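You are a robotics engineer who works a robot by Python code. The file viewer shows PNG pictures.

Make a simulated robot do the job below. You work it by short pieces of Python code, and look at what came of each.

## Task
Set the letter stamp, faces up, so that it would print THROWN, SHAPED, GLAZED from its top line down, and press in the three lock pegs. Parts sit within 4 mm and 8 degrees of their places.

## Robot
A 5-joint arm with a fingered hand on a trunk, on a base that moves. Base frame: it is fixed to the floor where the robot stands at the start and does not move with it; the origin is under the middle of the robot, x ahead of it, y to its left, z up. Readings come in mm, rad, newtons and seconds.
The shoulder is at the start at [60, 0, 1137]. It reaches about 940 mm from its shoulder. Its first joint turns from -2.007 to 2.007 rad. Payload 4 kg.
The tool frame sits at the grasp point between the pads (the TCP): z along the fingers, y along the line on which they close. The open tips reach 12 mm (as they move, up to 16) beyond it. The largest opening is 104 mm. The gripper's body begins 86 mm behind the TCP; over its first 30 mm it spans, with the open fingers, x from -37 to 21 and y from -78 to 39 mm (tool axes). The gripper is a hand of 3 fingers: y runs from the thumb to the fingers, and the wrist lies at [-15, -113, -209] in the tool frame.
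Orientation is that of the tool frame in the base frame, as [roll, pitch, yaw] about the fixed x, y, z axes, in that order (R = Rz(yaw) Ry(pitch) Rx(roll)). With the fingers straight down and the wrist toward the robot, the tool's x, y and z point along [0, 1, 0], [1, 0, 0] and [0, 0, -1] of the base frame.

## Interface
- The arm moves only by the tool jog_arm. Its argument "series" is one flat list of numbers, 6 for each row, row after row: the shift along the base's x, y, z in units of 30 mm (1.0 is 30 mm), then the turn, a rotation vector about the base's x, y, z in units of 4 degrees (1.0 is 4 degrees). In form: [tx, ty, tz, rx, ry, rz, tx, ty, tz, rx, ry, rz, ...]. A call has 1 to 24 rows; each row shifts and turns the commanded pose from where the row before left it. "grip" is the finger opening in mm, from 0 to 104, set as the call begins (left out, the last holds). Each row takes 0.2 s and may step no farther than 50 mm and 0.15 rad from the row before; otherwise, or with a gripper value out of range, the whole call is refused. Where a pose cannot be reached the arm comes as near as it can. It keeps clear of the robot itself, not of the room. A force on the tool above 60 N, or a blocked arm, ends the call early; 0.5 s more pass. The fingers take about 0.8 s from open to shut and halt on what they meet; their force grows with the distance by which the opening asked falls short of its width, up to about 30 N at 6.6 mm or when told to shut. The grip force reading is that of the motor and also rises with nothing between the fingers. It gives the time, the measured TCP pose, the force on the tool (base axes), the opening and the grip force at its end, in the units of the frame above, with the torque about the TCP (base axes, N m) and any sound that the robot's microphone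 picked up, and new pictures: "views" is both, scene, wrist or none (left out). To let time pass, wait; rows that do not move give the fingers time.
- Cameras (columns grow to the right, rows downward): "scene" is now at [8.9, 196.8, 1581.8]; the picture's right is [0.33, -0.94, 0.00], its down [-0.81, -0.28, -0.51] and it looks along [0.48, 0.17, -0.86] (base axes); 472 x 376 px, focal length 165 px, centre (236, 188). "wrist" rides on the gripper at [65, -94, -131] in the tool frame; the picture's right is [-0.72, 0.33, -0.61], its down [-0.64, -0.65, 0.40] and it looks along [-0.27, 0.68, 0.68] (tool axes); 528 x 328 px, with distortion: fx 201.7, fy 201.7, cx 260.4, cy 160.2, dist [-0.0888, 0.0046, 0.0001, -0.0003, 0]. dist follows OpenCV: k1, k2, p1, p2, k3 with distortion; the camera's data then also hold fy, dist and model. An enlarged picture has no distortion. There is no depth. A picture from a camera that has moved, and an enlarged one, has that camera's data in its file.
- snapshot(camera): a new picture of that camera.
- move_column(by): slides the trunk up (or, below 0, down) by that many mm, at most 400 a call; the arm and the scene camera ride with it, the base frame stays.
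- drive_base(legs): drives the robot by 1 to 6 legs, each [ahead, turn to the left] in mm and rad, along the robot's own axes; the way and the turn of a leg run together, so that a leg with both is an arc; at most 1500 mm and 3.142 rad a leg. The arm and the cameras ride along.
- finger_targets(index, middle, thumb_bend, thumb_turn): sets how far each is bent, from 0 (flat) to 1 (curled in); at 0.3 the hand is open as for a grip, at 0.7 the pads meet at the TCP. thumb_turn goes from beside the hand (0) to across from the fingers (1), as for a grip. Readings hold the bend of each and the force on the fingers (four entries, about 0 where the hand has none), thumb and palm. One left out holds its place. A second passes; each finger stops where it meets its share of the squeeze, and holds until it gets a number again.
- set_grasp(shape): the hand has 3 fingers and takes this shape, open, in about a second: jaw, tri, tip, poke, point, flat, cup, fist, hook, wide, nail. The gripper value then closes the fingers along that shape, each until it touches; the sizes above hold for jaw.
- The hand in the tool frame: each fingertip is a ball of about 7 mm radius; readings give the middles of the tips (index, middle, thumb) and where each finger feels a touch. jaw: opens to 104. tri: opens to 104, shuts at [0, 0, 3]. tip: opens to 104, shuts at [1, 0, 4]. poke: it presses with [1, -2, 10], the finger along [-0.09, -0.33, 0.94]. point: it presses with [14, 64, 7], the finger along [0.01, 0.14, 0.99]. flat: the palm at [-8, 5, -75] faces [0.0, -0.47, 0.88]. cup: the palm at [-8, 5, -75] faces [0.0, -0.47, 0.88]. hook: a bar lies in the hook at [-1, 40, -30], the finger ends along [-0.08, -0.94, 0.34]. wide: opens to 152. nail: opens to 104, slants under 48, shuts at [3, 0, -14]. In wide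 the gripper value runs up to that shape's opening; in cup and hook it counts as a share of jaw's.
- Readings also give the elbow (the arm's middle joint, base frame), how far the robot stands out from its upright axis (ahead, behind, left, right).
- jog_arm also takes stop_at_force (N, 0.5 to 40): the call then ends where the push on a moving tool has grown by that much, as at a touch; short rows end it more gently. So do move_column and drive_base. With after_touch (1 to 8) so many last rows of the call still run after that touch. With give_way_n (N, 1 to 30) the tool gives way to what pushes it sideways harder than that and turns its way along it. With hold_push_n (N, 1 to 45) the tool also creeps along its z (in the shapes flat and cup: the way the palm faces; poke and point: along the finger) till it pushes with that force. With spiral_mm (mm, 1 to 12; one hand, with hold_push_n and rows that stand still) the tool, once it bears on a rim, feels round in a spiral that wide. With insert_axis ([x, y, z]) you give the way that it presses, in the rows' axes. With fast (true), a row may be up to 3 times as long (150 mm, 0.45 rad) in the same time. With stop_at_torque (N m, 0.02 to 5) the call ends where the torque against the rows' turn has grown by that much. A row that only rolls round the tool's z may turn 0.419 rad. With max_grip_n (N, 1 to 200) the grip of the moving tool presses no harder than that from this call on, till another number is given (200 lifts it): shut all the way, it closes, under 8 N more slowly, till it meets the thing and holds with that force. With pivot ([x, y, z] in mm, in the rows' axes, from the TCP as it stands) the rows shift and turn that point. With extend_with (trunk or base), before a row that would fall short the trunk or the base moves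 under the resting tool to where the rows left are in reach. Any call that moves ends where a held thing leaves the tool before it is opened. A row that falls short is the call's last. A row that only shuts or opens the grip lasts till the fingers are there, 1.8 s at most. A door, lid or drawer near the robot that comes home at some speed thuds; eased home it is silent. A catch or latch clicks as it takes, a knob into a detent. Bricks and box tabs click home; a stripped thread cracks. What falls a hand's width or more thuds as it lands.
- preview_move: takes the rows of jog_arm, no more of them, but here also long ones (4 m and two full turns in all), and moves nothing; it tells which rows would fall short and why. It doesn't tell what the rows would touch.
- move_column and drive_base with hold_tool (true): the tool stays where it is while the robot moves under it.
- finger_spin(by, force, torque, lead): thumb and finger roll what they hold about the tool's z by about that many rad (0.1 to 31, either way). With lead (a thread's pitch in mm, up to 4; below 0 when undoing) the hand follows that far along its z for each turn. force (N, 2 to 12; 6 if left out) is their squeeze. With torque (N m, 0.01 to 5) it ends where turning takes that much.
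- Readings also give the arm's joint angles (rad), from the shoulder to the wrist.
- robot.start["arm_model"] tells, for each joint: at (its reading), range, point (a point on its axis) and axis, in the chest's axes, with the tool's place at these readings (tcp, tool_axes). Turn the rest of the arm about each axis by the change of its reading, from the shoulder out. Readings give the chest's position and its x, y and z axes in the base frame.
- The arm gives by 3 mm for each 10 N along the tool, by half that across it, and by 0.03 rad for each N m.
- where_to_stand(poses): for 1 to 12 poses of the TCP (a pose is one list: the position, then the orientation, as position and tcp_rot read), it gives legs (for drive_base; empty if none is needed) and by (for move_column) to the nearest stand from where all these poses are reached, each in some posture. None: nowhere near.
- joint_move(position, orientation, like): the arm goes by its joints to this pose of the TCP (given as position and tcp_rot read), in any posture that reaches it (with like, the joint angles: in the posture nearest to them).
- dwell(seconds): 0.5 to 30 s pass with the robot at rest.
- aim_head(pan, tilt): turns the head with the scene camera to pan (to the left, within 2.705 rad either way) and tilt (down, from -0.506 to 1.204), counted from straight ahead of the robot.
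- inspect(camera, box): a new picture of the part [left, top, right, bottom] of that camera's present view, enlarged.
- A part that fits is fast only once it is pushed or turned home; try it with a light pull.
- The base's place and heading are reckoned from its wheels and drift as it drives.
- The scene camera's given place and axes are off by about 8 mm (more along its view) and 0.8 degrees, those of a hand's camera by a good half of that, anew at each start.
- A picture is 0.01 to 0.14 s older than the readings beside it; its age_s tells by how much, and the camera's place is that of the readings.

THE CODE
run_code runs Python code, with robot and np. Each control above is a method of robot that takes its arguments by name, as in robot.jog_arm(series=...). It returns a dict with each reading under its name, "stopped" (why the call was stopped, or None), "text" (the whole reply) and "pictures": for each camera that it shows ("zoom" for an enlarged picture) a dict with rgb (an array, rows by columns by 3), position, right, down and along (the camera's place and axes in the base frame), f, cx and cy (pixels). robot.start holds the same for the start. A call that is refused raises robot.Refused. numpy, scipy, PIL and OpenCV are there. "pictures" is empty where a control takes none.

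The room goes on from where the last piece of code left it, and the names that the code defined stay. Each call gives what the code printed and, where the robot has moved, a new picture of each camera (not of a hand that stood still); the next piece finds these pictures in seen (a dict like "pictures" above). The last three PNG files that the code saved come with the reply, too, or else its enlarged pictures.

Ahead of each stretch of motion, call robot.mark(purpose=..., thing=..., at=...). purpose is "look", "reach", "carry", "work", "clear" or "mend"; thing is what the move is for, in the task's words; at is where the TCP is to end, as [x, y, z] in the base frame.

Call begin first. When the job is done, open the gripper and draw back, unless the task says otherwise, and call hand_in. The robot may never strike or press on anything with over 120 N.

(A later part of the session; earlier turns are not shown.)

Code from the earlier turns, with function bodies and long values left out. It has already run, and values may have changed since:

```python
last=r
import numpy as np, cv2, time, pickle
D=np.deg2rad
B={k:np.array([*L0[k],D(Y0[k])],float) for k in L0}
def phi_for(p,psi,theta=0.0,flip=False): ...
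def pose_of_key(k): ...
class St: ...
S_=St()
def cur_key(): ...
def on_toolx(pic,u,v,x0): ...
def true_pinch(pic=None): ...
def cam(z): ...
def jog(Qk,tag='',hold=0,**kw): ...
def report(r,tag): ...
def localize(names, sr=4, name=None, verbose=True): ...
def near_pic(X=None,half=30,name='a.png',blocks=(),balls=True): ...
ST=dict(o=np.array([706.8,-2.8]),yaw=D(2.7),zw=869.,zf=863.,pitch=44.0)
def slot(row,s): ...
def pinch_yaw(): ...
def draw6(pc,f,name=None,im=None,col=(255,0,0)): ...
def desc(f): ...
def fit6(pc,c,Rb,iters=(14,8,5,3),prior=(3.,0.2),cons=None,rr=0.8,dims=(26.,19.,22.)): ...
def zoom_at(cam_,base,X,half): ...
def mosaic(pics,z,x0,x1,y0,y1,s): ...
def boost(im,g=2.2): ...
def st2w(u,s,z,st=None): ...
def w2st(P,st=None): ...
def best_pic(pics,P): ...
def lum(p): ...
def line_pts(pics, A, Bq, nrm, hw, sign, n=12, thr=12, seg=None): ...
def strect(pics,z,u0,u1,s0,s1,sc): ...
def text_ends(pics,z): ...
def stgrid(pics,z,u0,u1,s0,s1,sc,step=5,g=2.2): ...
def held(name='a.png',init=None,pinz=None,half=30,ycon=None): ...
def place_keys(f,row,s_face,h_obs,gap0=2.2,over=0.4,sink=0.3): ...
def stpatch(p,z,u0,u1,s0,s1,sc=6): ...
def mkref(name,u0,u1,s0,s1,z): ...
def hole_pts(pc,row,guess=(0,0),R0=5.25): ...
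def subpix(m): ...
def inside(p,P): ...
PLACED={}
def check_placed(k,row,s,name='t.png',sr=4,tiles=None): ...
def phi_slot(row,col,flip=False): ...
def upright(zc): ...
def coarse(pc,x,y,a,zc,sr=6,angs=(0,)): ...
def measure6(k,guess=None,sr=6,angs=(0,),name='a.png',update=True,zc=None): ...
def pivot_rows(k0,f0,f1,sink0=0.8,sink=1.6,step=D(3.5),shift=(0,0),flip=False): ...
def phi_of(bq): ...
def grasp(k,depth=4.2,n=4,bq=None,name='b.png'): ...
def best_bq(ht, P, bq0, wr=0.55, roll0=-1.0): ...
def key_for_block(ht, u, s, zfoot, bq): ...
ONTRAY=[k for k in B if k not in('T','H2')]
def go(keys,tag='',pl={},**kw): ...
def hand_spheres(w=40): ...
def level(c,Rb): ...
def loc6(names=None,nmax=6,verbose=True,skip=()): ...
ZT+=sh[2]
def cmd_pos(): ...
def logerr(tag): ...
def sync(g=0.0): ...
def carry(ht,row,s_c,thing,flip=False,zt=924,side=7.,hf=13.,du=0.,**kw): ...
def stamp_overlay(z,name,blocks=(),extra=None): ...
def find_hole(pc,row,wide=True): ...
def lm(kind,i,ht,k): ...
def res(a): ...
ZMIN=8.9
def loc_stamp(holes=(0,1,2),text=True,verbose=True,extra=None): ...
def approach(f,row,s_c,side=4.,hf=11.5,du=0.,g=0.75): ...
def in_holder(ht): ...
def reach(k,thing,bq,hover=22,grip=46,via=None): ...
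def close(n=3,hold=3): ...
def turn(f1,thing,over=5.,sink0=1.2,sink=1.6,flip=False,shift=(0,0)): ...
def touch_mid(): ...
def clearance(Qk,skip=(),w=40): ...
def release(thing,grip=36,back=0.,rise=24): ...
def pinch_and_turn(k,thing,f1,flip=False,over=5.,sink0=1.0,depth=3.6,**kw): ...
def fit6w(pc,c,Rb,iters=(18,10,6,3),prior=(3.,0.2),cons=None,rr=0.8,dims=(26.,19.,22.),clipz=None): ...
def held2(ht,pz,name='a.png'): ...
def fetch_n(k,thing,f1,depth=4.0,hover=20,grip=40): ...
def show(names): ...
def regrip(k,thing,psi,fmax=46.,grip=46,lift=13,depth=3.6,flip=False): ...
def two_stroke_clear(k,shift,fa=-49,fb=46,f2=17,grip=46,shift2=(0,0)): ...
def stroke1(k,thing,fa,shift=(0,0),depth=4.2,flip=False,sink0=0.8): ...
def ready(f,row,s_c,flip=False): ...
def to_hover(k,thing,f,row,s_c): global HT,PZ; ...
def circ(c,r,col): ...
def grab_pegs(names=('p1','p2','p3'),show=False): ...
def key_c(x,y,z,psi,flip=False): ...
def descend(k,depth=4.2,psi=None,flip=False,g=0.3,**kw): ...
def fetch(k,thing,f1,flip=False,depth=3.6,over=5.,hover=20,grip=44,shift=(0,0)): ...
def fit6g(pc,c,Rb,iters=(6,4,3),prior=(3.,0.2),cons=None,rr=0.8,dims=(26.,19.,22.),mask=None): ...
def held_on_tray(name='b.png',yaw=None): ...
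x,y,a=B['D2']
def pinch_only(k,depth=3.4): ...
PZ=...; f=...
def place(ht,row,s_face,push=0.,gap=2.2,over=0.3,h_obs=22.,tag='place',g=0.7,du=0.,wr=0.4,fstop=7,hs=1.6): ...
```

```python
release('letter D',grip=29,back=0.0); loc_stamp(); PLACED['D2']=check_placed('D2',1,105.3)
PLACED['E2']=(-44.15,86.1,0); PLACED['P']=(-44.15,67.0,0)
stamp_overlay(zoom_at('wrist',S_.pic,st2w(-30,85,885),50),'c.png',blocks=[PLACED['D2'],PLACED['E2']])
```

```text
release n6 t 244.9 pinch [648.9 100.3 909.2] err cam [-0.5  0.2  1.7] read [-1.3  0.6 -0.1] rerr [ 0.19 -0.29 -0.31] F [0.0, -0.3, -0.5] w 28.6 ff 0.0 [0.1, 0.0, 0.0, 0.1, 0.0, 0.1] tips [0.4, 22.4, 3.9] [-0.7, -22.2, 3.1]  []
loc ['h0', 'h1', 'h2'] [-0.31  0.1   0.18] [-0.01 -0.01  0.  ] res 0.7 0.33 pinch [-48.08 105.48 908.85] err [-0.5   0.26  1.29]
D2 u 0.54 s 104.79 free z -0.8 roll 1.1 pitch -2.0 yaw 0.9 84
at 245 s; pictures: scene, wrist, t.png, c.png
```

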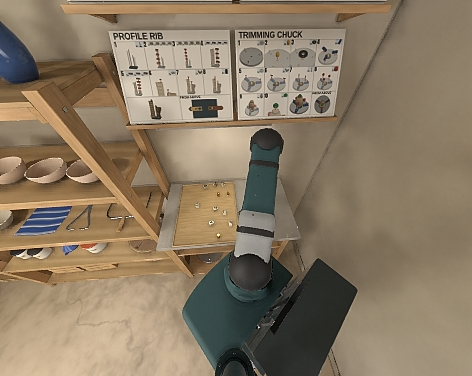

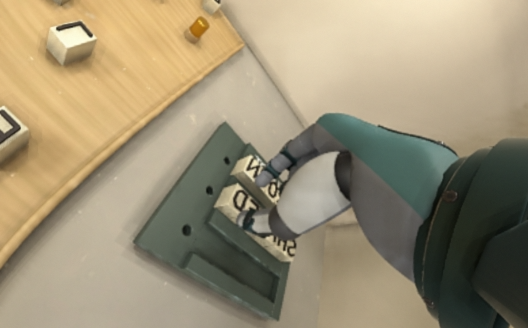

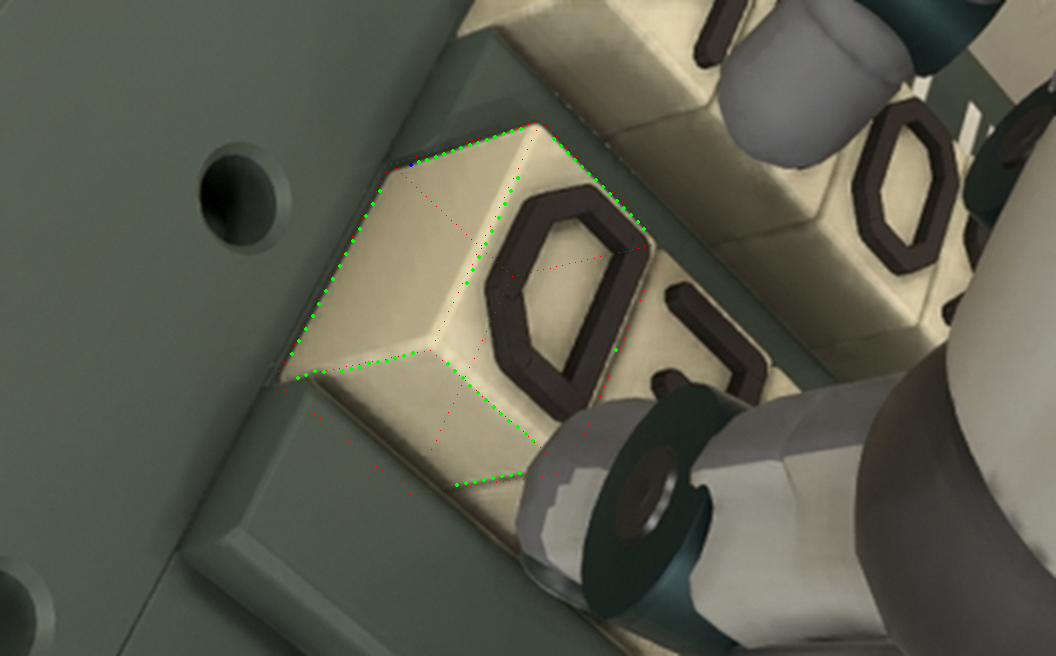

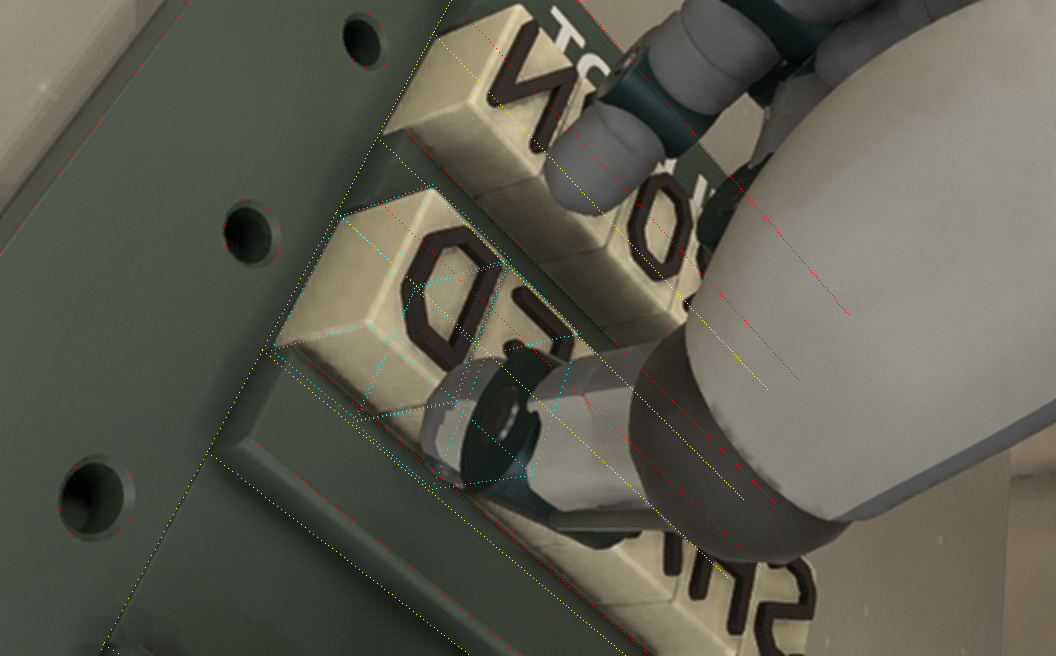

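```python
for sh in ((0,0),(8,4),(10,10),(12,0),(15,8)):
    print(sh,two_stroke_clear('G',sh,grip=44,f2=22))
```

```text
(0, 0) ({'floor': (6.7, 0), 'L': (8.7, 9)}, {'floor': (9.3, 0), 'L': (9.0, 5), 'p3': (5.0, 14)}, {'floor': (8.0, 0), 'p3': (9.5, 14)})
(8, 4) ({'floor': (6.7, 0)}, {'floor': (9.3, 0), 'p3': (8.9, 14)}, {'floor': (8.0, 0)})
(10, 10) ({'floor': (6.7, 0)}, {'floor': (9.3, 0), 'p3': (10.9, 14)}, {'floor': (8.0, 0)})
(12, 0) ({'floor': (6.7, 0)}, {'floor': (9.3, 0), 'L': (9.1, 5), 'p3': (10.9, 14)}, {'floor': (8.0, 0)})
(15, 8) ({'floor': (6.7, 0)}, {'floor': (9.3, 0)}, {'floor': (8.0, 0)})
at 245 s; pictures: none, as the robot has not moved
```

```python
fetch_n('G','letter G',D(-49))
```

```text
phi 2.8 -> -49.0 {'floor': (6.7, 0), 'L': (8.7, 9)} {'floor': (9.1, 0)}
{'floor': (33.1, 0)}
to G n9 t 247.1 pinch [677.9 343.  900.6] err cam [-0.   0.2  0.6] read [ 0.4 -0.9  0.9] rerr [ 0.04  0.09 -0.29] F [0.7, -0.1, -0.3] w 38.0 ff 0.0 [0.1, 0.0, 0.0, 0.1, 0.0, 0.0] tips [0.1, 27.1, 3.9] [-0.4, -27.6, 3.1]  []
loc ['A2', 'L', 'C'] [ 0.7  -0.44  0.63] [-0.01  0.03 -0.03] res [0.7 0.6 0.6] err [1.05 0.08 0.89]
G [678.12 342.84] yaw 110.9 moved [0.2 0.1] turned 0.7 inl 91/93 rms 0.10
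down n4 t 248.3 pinch [678.4 341.9 875.8] err cam [ 0.2 -0.9 -0.2] read [-0.3 -0.3 -0.3] rerr [ 0.1  -0.25 -0.23] F [0.4, 0.6, 0.2] w 38.0 ff 0.1 [0.0, 0.0, 0.1, 0.1, 0.1, 0.1] tips [0.1, 27.1, 3.9] [-0.4, -27.6, 3.1]  []
loc ['A2', 'G', 'L', 'C', 'D1'] [-0.2  -0.85  0.21] [-0.1  -0.04 -0.  ] res [0.9 0.5 0.5 0.6 0.8] err [ 0.38 -0.27 -0.24]
at 248 s; pictures: scene, wrist, c.png, a.png
```

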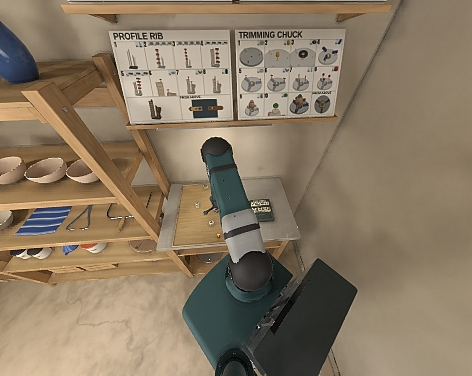

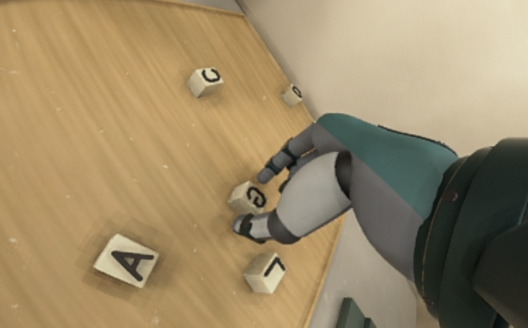

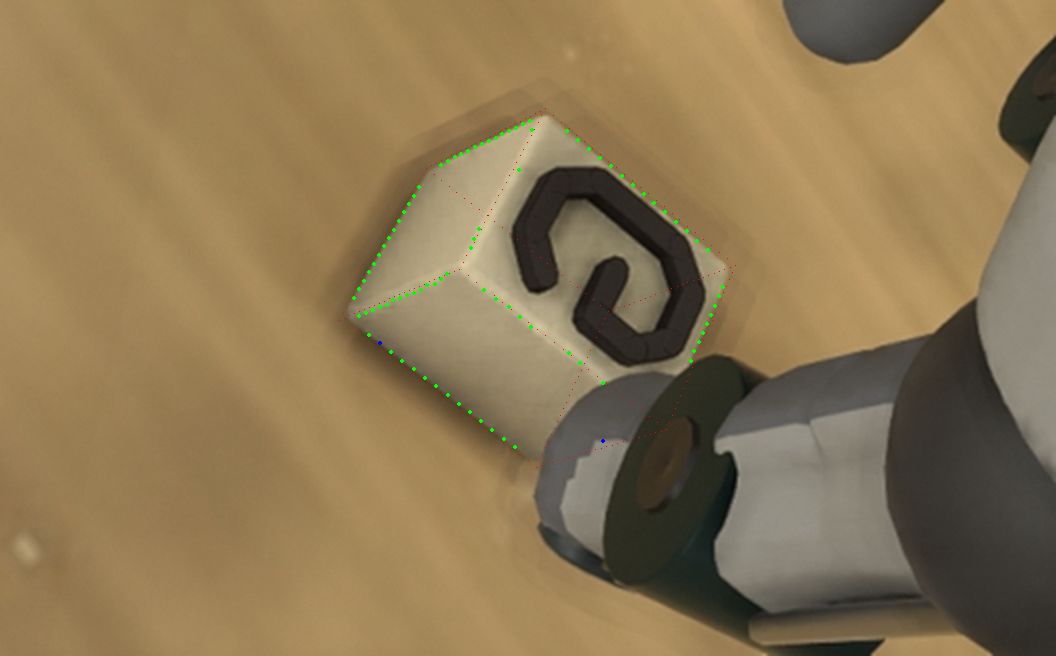

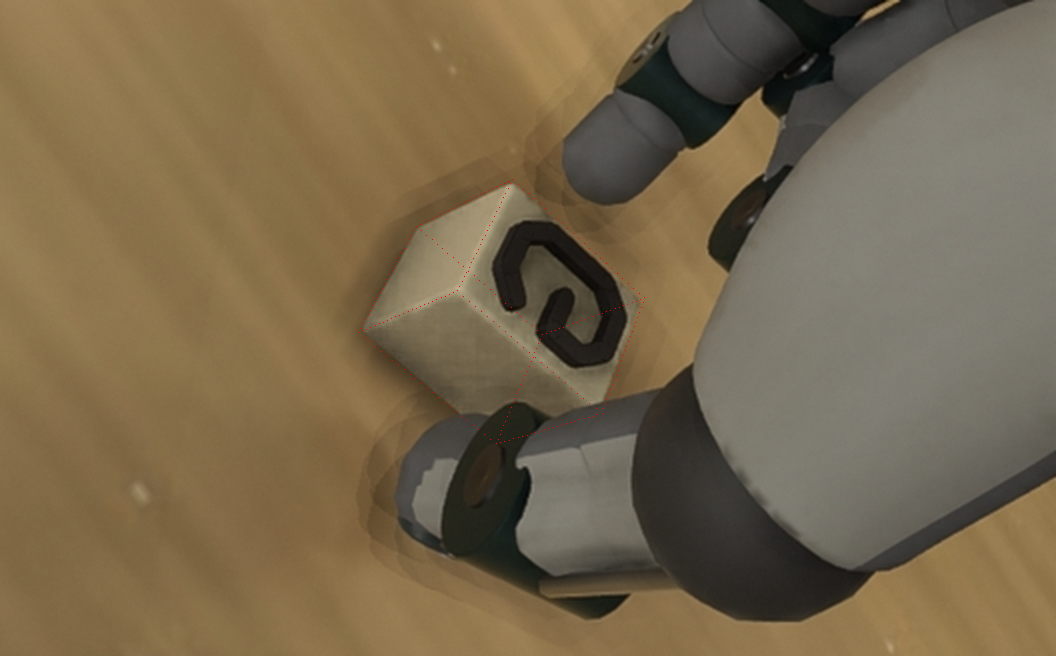

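```python
f=stroke1('G','letter G',-49,shift=(11,7))
assert f['inl'].sum()>40
regrip('G','letter G',B['G'][2],grip=44)
loc6(skip=['G']); f=measure6('G',angs=D(np.array([-4,0,4])),name='c.png'); print(true_pinch(),np.degrees(pinch_yaw()))
```

```text
off [ 0.4 -0.3 -0. ]
close n4 t 250.0 pinch [677.5 342.2 876.1] err cam [-0.2 -0.6  0.5] read [ 1.2 -0.   1.3] rerr [ 0.1  -0.15 -0.37] F [0.3, 0.4, 0.8] w 12.5 ff 3.2 [3.9, 0.1, 0.1, 0.0, 3.8, 0.0] tips [1.4, 14.6, 5.0] [0.1, -15.7, 3.2]  ['mean force: [-0.23, -0.15, 0.19]', 'touch: [[-0.1, 9.5, 4.1], -, [1.3, -8.7, 3.5]]']
pivot n13 t 252.9 pinch [690.  348.9 873.5] err cam [ 0.8 -1.  -0.4] read [ 0.4 -1.  -0.7] rerr [ 0.02  0.29 -0.19] F [-0.2, 0.7, 1.3] w 11.0 ff 0.8 [1.6, 0.0, 0.1, 0.1, 1.7, 0.0] tips [-0.2, 14.2, 3.6] [0.1, -15.7, 3.2]  ['touch: [[0.2, 10.1, 4.5], -, [1.2, -8.3, 4.4]]']
loc ['C', 'D1', 'Z'] [-0.61 -0.02  0.  ] [-0.07 -0.    0.02] res [0.8 1.2 0.5] err [ 0.81 -0.33 -0.42]
[690.  349.6 873.5] pinch turned -52.2
G [691.71 350.23] yaw 62.7 moved [13.6  7.4] turned -48.3 inl 58/58 rms 0.06
phi -49.0 -> 42.6, heading 62.7 for 62.7
22 {'floor': (9.9, 0), 'G': (5.8, 4)}
regrip n22 t 257.6 pinch [690.4 350.5 877.7] err cam [-1.3  0.3  1.3] read [-1.4 -0.4  2.2] rerr [ 0.11 -0.02 -0.23] F [-0.2, 0.2, 0.1] w 43.6 ff 0.0 [0.0, 0.1, 0.0, 0.0, 0.0, 0.0] tips [-0.4, 28.7, 4.1] [0.7, -30.4, 2.1]  []
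loc ['A2', 'L'] [-0.68  0.43  0.05] [-0.01 -0.01 -0.  ] res [0.3 0.4] err [-1.28 -0.26  0.71]
G [692.99 349.02] yaw 63.0 moved [ 1.3 -1.2] turned 0.4 inl 67/70 rms 0.08
[690.4349284  349.97101214 877.10219847] 62.71677611581865
at 258 s; pictures: scene, wrist, b.png, c.png
```

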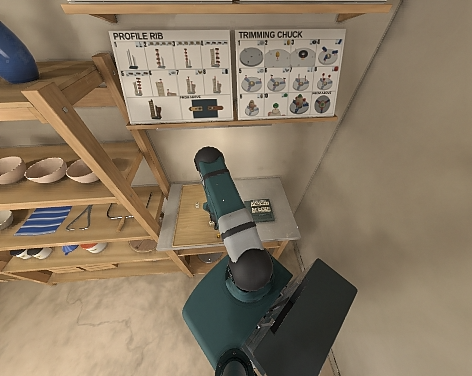

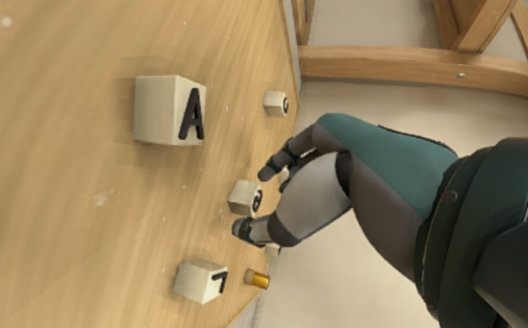

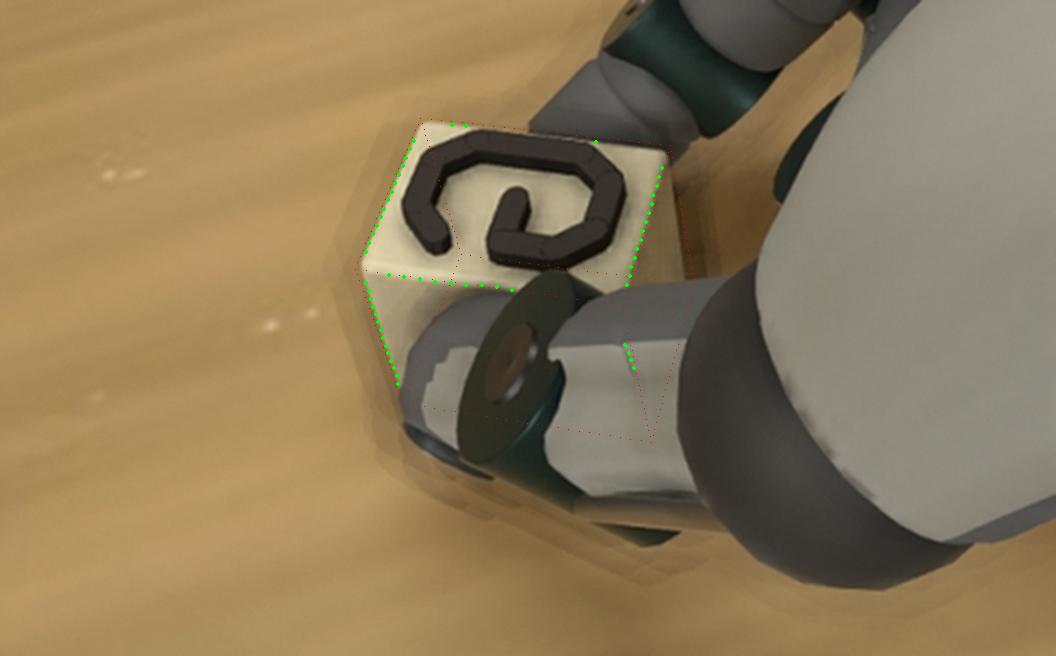

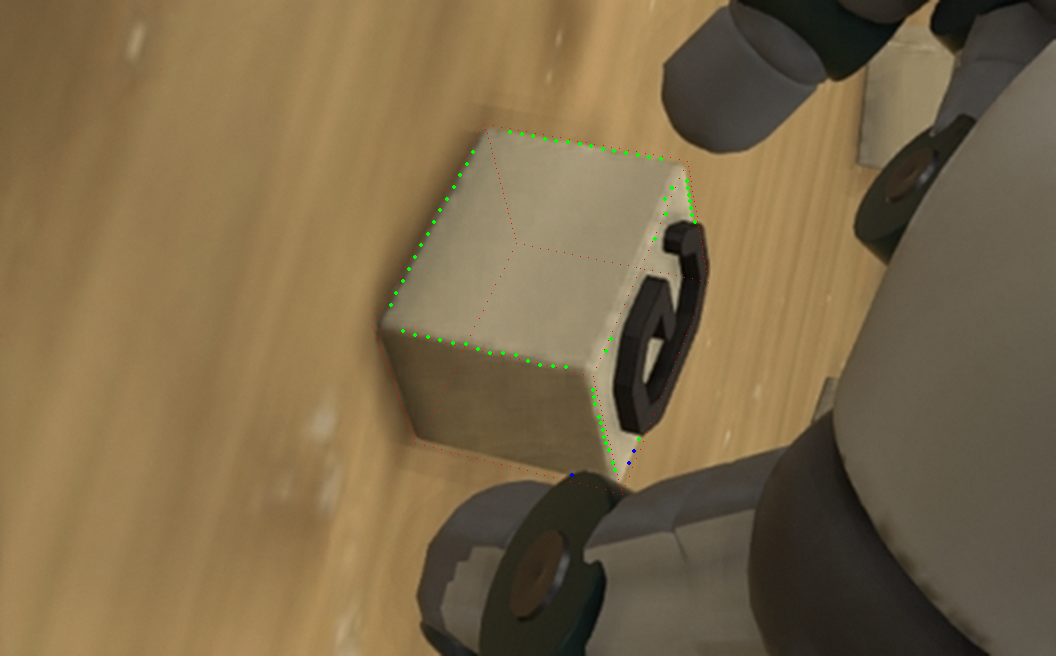

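```python
f=pinch_and_turn('G','letter G',phi_slot(2,0)-D(3),over=6)
if ready(f,2,9.6): f=to_hover('G','letter G',f,2,9.6)
```

```text
off [-2.6  0.9  0.7]
close n4 t 258.9 pinch [692.2 349.2 877.1] err cam [-1.2 -0.9  1.1] read [-1.8 -0.1  0.8] rerr [ 0.2   0.02 -0.2 ] F [0.0, -0.3, -0.5] w 22.2 ff 3.1 [0.9, 0.0, 0.0, 0.0, 0.9, 0.0] tips [0.0, 16.7, 4.4] [0.1, -22.0, 3.5]  ['mean force: [-0.22, -0.13, 0.22]', 'touch: [[0.0, 11.1, 4.9], -, [-0.4, -15.3, 3.1]]']
pivot n10 t 261.4 pinch [691.8 349.  874. ] err cam [-0.9 -1.3 -0.4] read [-1.   0.3 -0.2] rerr [ 0.2  -0.02 -0.38] F [-0.1, 0.8, 1.7] w 21.4 ff 0.8 [1.9, 0.0, 0.0, 0.0, 1.8, 0.1] tips [0.0, 16.7, 4.4] [-0.5, -20.7, 2.9]  ['touch: [[-0.1, 11.2, 4.5], -, [-0.5, -15.1, 3.6]]']
loc ['A2', 'C'] [ 0.13 -0.97  0.65] [-0.    0.01  0.02] res [0.6 0.9] err [-0.33 -0.24 -0.45]
on tray top [693.51 348.71 880.17] roll 0.9 pitch 0.1 yaw 44.1 h 22.0 inl 64/65 rms 0.06 | pinch in block [0.15 1.61 4.73] shifts -0.3 -0.4 pinch yaw 42.5 tool c [ 0.52 -1.53  8.59] tips mid y -2.0
at slot roll,pitch,yaw [-1. -0.  0.]
at 261 s; pictures: scene, wrist, b.png
```

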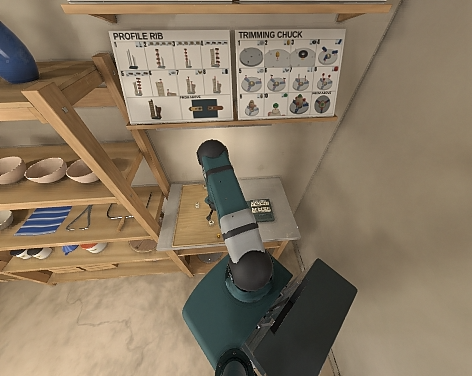

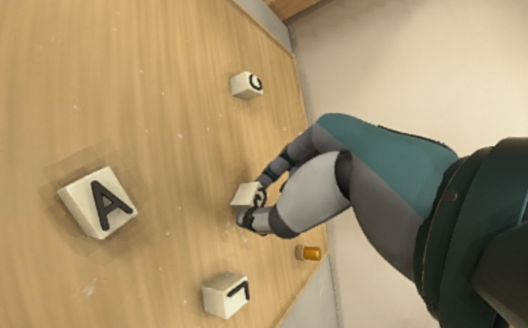

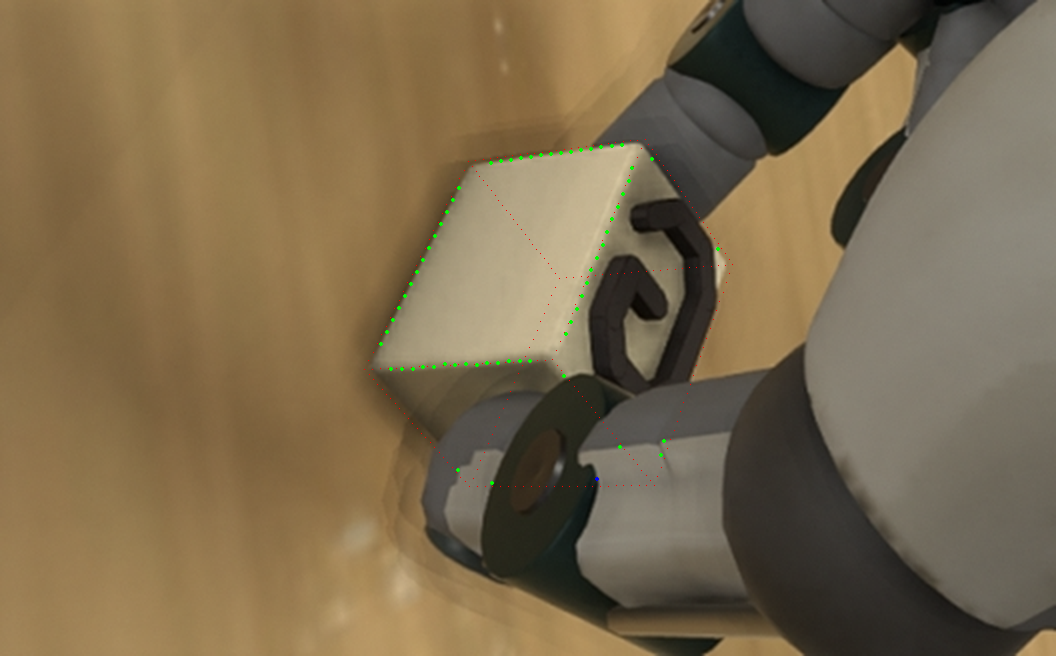

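```python
f=to_hover('G','letter G',f,2,9.6)
```

```text
bq [ 47.8 -32.7] block roll,pitch,yaw [-1. -0.  0.]
{'floor': (28.4, 0), '@S': (3.9, 0), '@H1': (4.2, 0)}
carry n13 t 264.4 pinch [613.5   8.1 894. ] err cam [ 0.  -0.7 -1. ] read [-0.2 -0.  -0.7] rerr [ 0.19 -0.06 -0.19] F [0.1, 0.2, 0.8] w 17.4 ff 2.9 [3.6, 0.1, 0.0, 0.0, 3.6, 0.0] tips [-1.1, 17.0, 4.8] [0.6, -20.1, 2.5]  ['touch: [[0.0, 13.0, 5.4], -, [-0.5, -13.6, 4.2]]']
loc ['h0', 'h1', 'h2'] [-0.1  -0.91 -1.52] [ 0.05 -0.01 -0.  ] res 0.2 0.12 pinch [-88.58  16.84 894.83] err [-0.4   0.85 -0.13]
held top [613.81   7.68 899.92] roll 0.8 pitch 2.5 yaw 3.6 h 22.0 inl 71/71 rms 0.06 | pinch in block [-0.37  1.97  5.86] shifts -2.7 0.6 pinch yaw 2.2 tool c [ 0.77 -1.29  9.78] touch mid -0.6
foot centre [-88.94  15.1   11.68] lowest 11.0
at 264 s; pictures: scene, wrist, a.png
```

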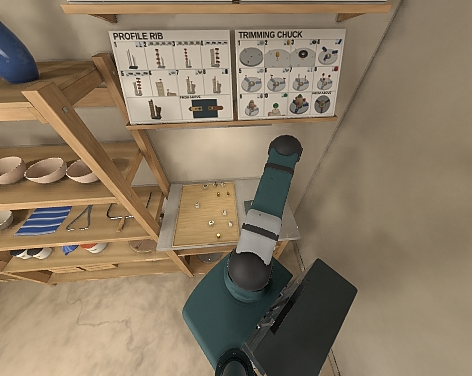

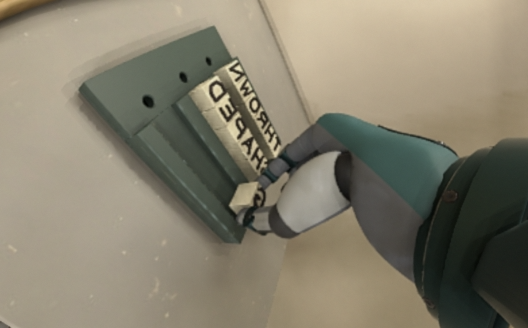

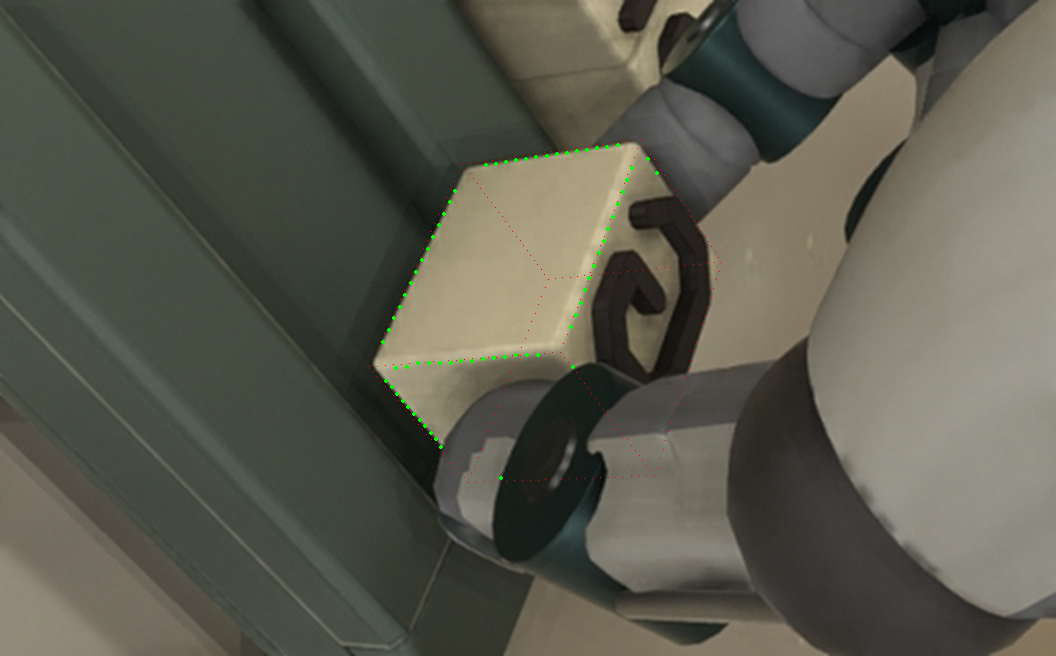

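```python
place(f['tool'],2,0.,push=0.0,h_obs=7.,over=0.5); loc_stamp(); f2=held2(f['tool'],PZ)
```

```text
block roll,pitch,yaw [-0.3 -0.1  0.1]
foot above floor at the end 0.0
place n9 t 266.4 pinch [613.4   4.1 885.2] err cam [ 0.2 -0.   2. ] read [ 0.4 -1.4  1.3] rerr [-0.09 -0.2  -0.16] F [0.6, 2.1, 2.3] w 17.4 ff 3.4 [4.0, 0.1, 0.1, 0.1, 6.2, 0.0] tips [-1.1, 17.0, 4.8] [0.6, -20.1, 2.5]  ['touch: [[-0.2, 13.0, 4.8], -, [0.9, -18.5, 7.8]]']
loc ['h0', 'h1', 'h2'] [-0.05  0.41 -0.43] [-0.01  0.01  0.01] res 0.2 0.12 pinch [-89.12  11.15 885.29] err [-0.45 -0.11  2.14]
held top [612.62   2.36 891.17] roll 3.4 pitch -0.4 yaw 3.4 h 22.0 inl 57/57 rms 0.06 | pinch in block [0.27 1.25 5.04] shifts -1.5 -0.8 pinch yaw 1.2 tool c [ 1.44 -1.89  8.67] touch mid -1.9
foot centre [-89.29  10.86   2.95] lowest 2.3
at 266 s; pictures: scene, wrist, a.png
```

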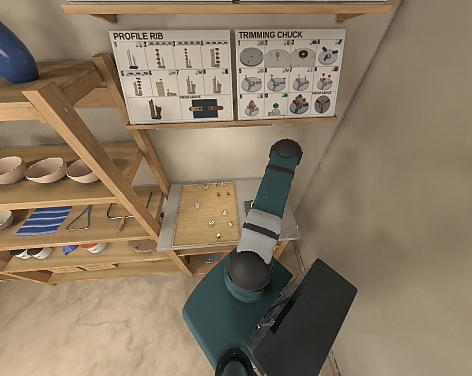

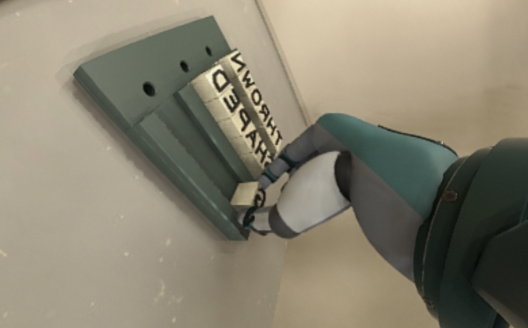

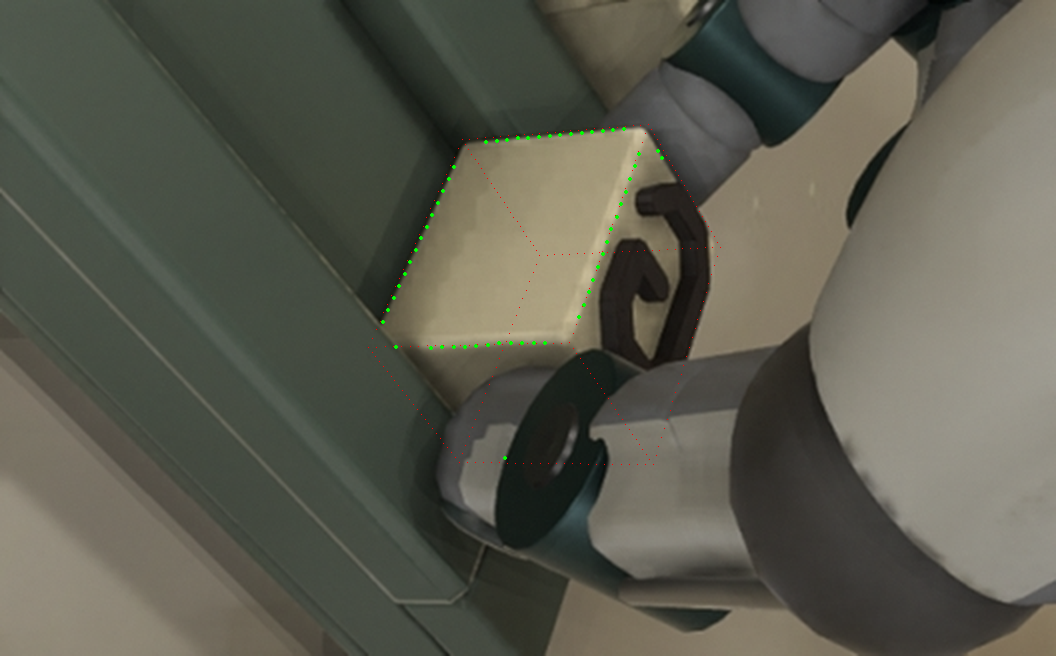

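```python
release('letter G',grip=29,back=0.3); loc_stamp(); PLACED['G']=check_placed('G',2,10.2)
```

```text
release n6 t 267.9 pinch [612.7   5.5 908.4] err cam [-0.6 -0.1  1.6] read [-0.3 -0.5  2.2] rerr [-0.01 -0.24 -0.32] F [-0.4, -0.5, -0.1] w 29.7 ff 0.2 [0.0, 0.0, 0.0, 0.1, 0.1, 0.0] tips [0.0, 22.0, 3.7] [0.2, -23.1, 2.8]  []
loc ['h0', 'h1', 'h2'] [ 0.38  0.21 -0.89] [0.03 0.01 0.  ] res 0.2 0.18 pinch [-89.75  12.88 909.16] err [-1.16  0.14  2.33]
G u -0.50 s 9.47 free z -0.0 roll 1.7 pitch 1.7 yaw -2.1 84
at 268 s; pictures: scene, wrist, t.png
```

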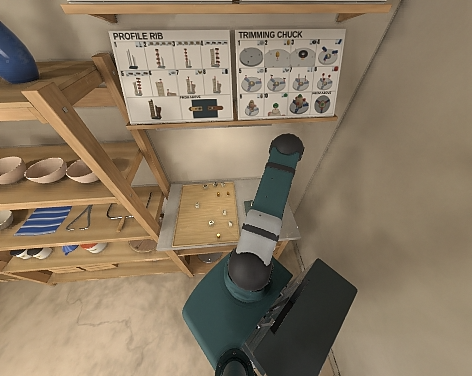

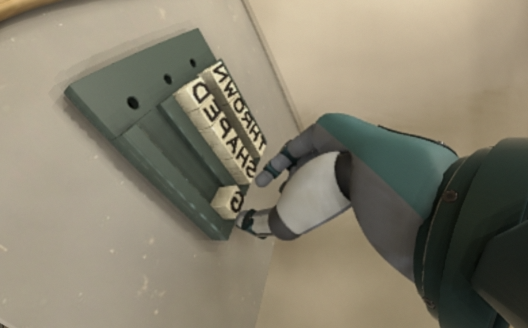

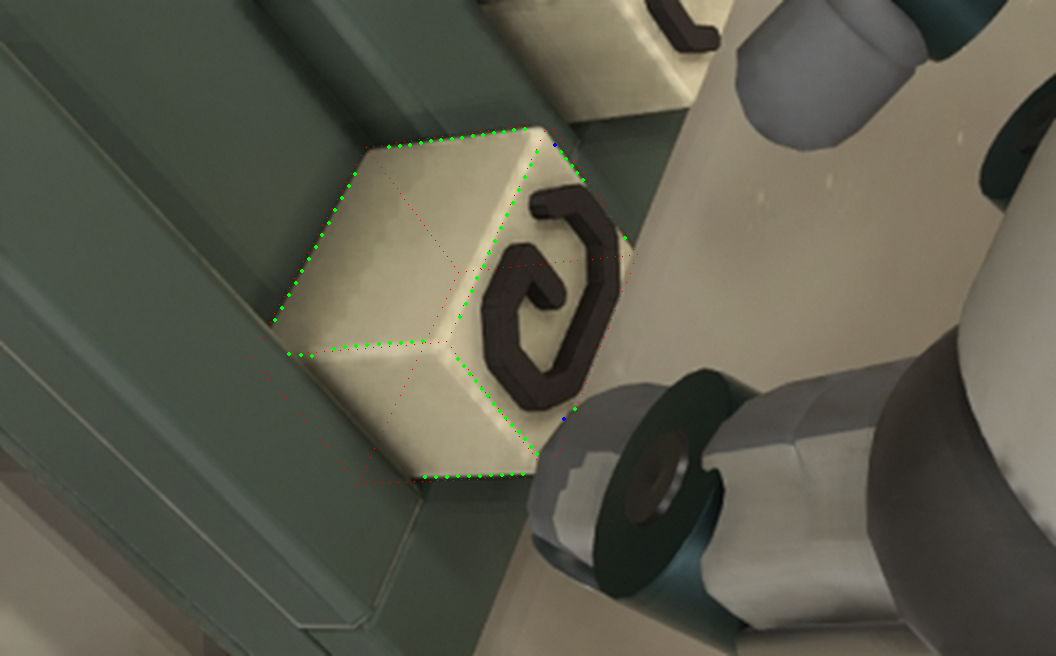

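```python
print(np.degrees(phi_slot(2,1,True)))
fetch('L','letter L',phi_slot(2,1,True)+D(0.5),depth=2.8,over=5)
```

```text
22.223631576354933
phi -7.0 -> 22.7 {'floor': (7.6, 0)} {'floor': (9.1, 0)}
{'floor': (33.1, 0)}
to L n10 t 270.4 pinch [653.1 286.2 899.7] err cam [ 1.2  0.1 -0.3] read [-0.3 -1.  -0.5] rerr [ 0.19  0.09 -0.4 ] F [0.6, -0.1, -0.5] w 42.5 ff 0.0 [0.0, 0.0, 0.0, 0.0, 0.1, 0.1] tips [0.3, 28.8, 4.0] [-0.5, -29.7, 3.3]  []
loc ['A2', 'C', 'D1', 'Z', 'E1'] [-0.27 -0.13 -0.07] [-0.09  0.03  0.01] res [0.8 0.6 1.2 0.6 1.4] err [ 0.97  0.17 -0.33]
L [651.31 286.4 ] yaw 179.0 moved [-0.6  0.3] turned -1.2 inl 91/101 rms 0.12
down n4 t 271.8 pinch [651.7 285.5 876.4] err cam [ 0.4 -0.9 -0.8] read [ 0.  -1.  -0.7] rerr [ 0.17  0.2  -0.31] F [0.4, 0.0, -0.5] w 42.5 ff 0.1 [0.0, 0.0, 0.1, 0.0, 0.0, 0.0] tips [0.3, 28.8, 4.0] [-0.5, -29.7, 3.3]  []
loc ['A2', 'L', 'C', 'D1', 'Z', 'E1'] [-0.52 -0.92 -0.62] [-0.01  0.08  0.02] res [1.1 0.6 0.7 1.  1.1 1.5] err [ 0.46 -0.06 -0.03]
at 272 s; pictures: scene, wrist, c.png, a.png
```

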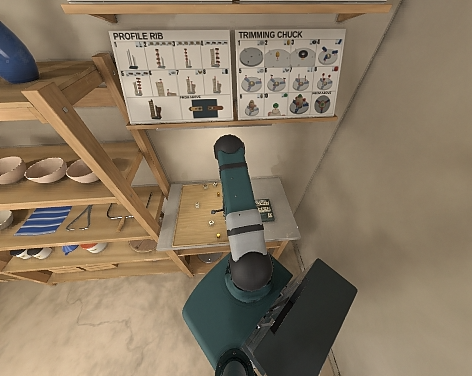

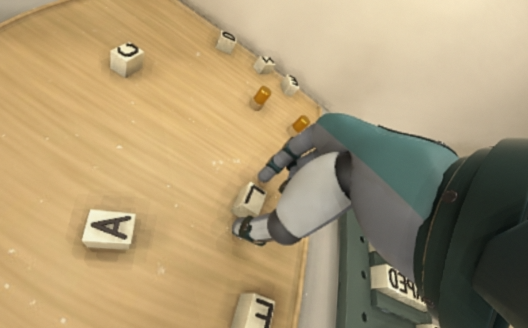

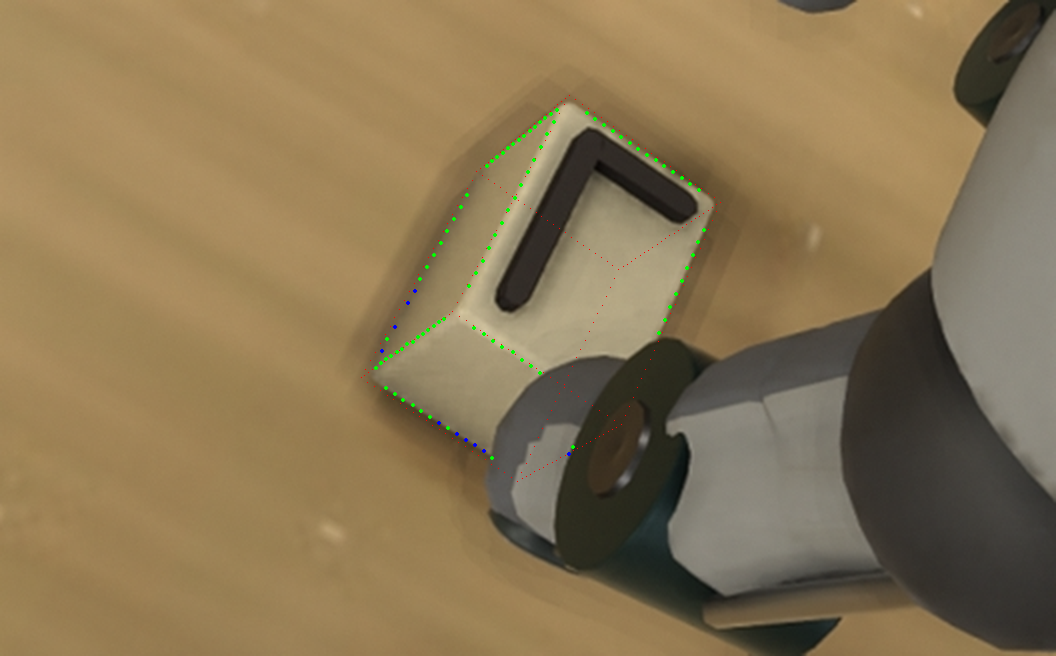

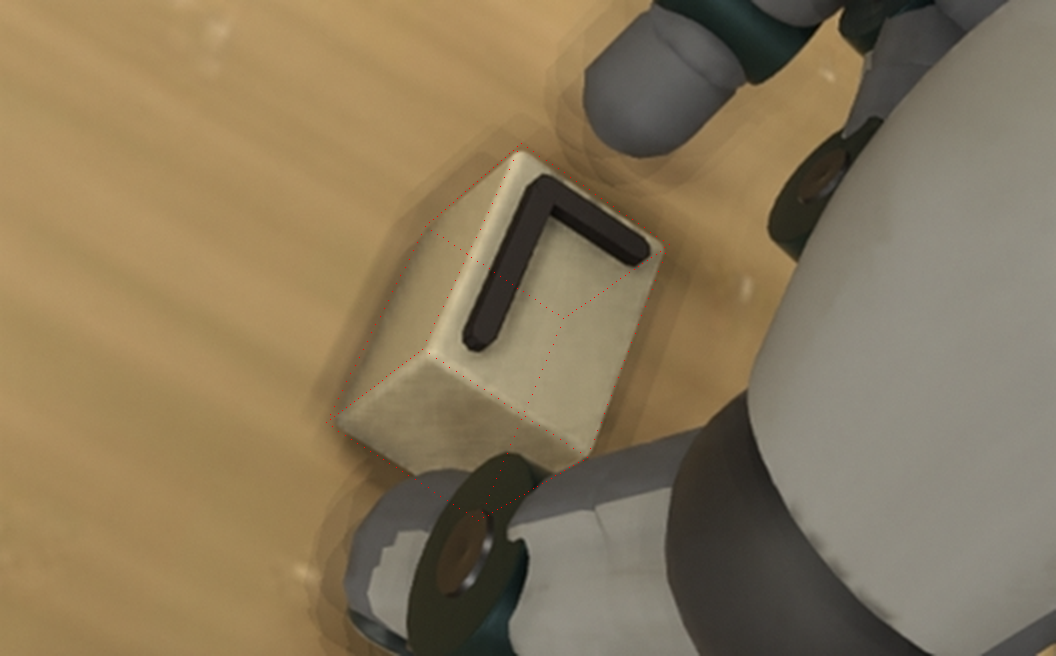

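```python
grab_pegs(('p1',))
f=pinch_and_turn('L','letter L',phi_slot(2,1,True)+D(0.5),over=5,depth=2.8,sink0=0.8,sink=1.4); print(ready(f,2,28.7,flip=True))
```

```text
off [ 0.5 -0.1 -0. ]
close n4 t 273.4 pinch [651.7 285.5 876.3] err cam [ 1.2 -1.  -1.4] read [ 0.7 -1.1 -1.3] rerr [ 0.17  0.21 -0.33] F [0.3, -1.1, -0.4] w 20.6 ff 2.9 [2.7, 0.1, 0.0, 0.0, 2.6, 0.1] tips [-0.4, 18.9, 3.9] [0.7, -19.2, 3.8]  ['mean force: [0.1, 0.31, 0.19]', 'touch: [[-0.1, 13.9, 3.9], -, [-0.2, -11.9, 3.0]]']
pivot n11 t 276.0 pinch [650.8 285.6 875. ] err cam [ 0.2 -0.7 -0.9] read [ 0.5  0.9 -0.8] rerr [-0.02 -0.04 -0.  ] F [0.2, 0.5, 0.7] w 23.0 ff 0.5 [0.9, 0.1, 0.0, 0.1, 0.8, 0.1] tips [0.0, 20.1, 3.6] [0.3, -19.4, 2.8]  ['touch: [[0.0, 14.4, 3.7], -, [0.2, -11.5, 2.8]]']
loc ['A2', 'C'] [-0.59 -1.32 -0.72] [ 0.02 -0.02  0.01] res [0.5 0.8] err [-0.78  0.67 -0.97]
on tray top [651.65 287.92 880.2 ] roll 1.6 pitch -0.2 yaw 40.4 h 22.0 inl 71/73 rms 0.06 | pinch in block [-2.02  0.3   5.77] shifts -2.6 -2.3 pinch yaw 40.6 tool c [2.5  0.64 8.98] tips mid y 0.4
at slot roll,pitch,yaw [-1.7  0.1  0.2]
True
at 276 s; pictures: scene, wrist, b.png
```

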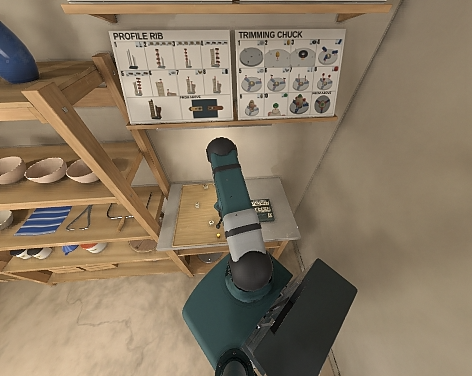

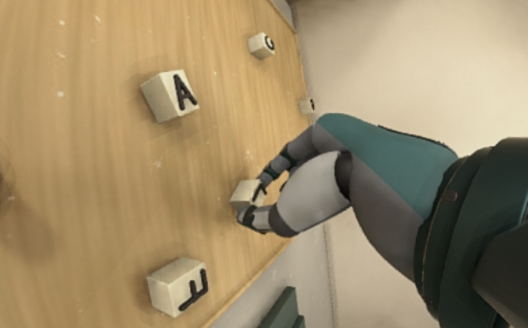

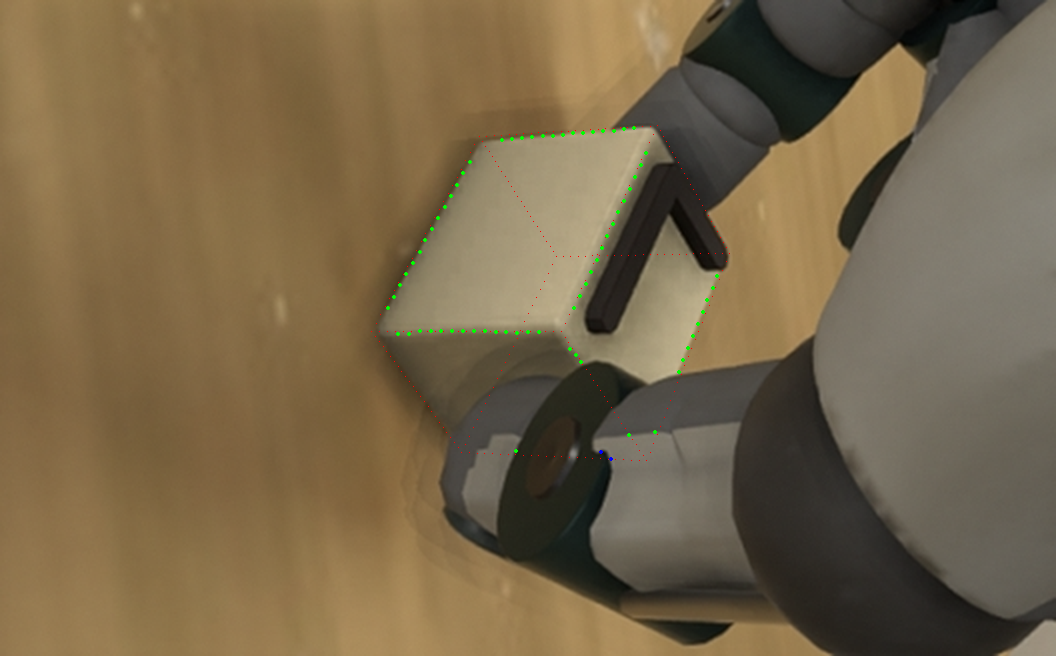

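```python
HT=f['tool']; PZ=f['pin'][2]; ONTRAY.remove('L')
carry(HT,2,28.7,'letter L',flip=True,hf=16,side=14,du=-1.0,grip=0,max_grip_n=3); loc_stamp(); f=held2(HT,PZ)
stamp_overlay(zoom_at('wrist',S_.pic,true_pinch()-[0,0,12],55),'c.png',blocks=[PLACED['G']])
```

```text
bq [132.5 145.1] block roll,pitch,yaw [-1.6  0.1  0.2]
{'floor': (32.3, 0)}
speed x1.50
carry n24 t 281.3 pinch [613.6  35.7 901.3] err cam [ 0.5 -0.1  2.3] read [-0.9  0.6  1.7] rerr [ 0.01 -0.01 -0.21] F [-0.3, 0.0, -0.2] w 24.1 ff 2.5 [2.7, 0.1, 0.0, 0.0, 2.6, 0.1] tips [-0.6, 18.4, 4.3] [0.3, -19.5, 2.6]  ['touch: [[-0.1, 13.2, 3.9], -, [0.4, -13.1, 3.2]]']
loc ['h2'] [-0.35 -0.99  0.69] [ 0.03 -0.01  0.  ] res 0.1 0.0 pinch [-87.78  42.17 900.77] err [-0.52 -0.78  1.73]
held top [610.74  34.37 905.92] roll -1.1 pitch 2.2 yaw -178.2 h 22.0 inl 37/38 rms 0.04 | pinch in block [-1.65 -0.49  5.76] shifts 0.0 -0.0 pinch yaw -175.2 tool c [2.93 0.06 8.86] touch mid 0.0
foot centre [-88.79  42.01  17.68] lowest 17.0
at 281 s; pictures: scene, wrist, a.png, c.png
```

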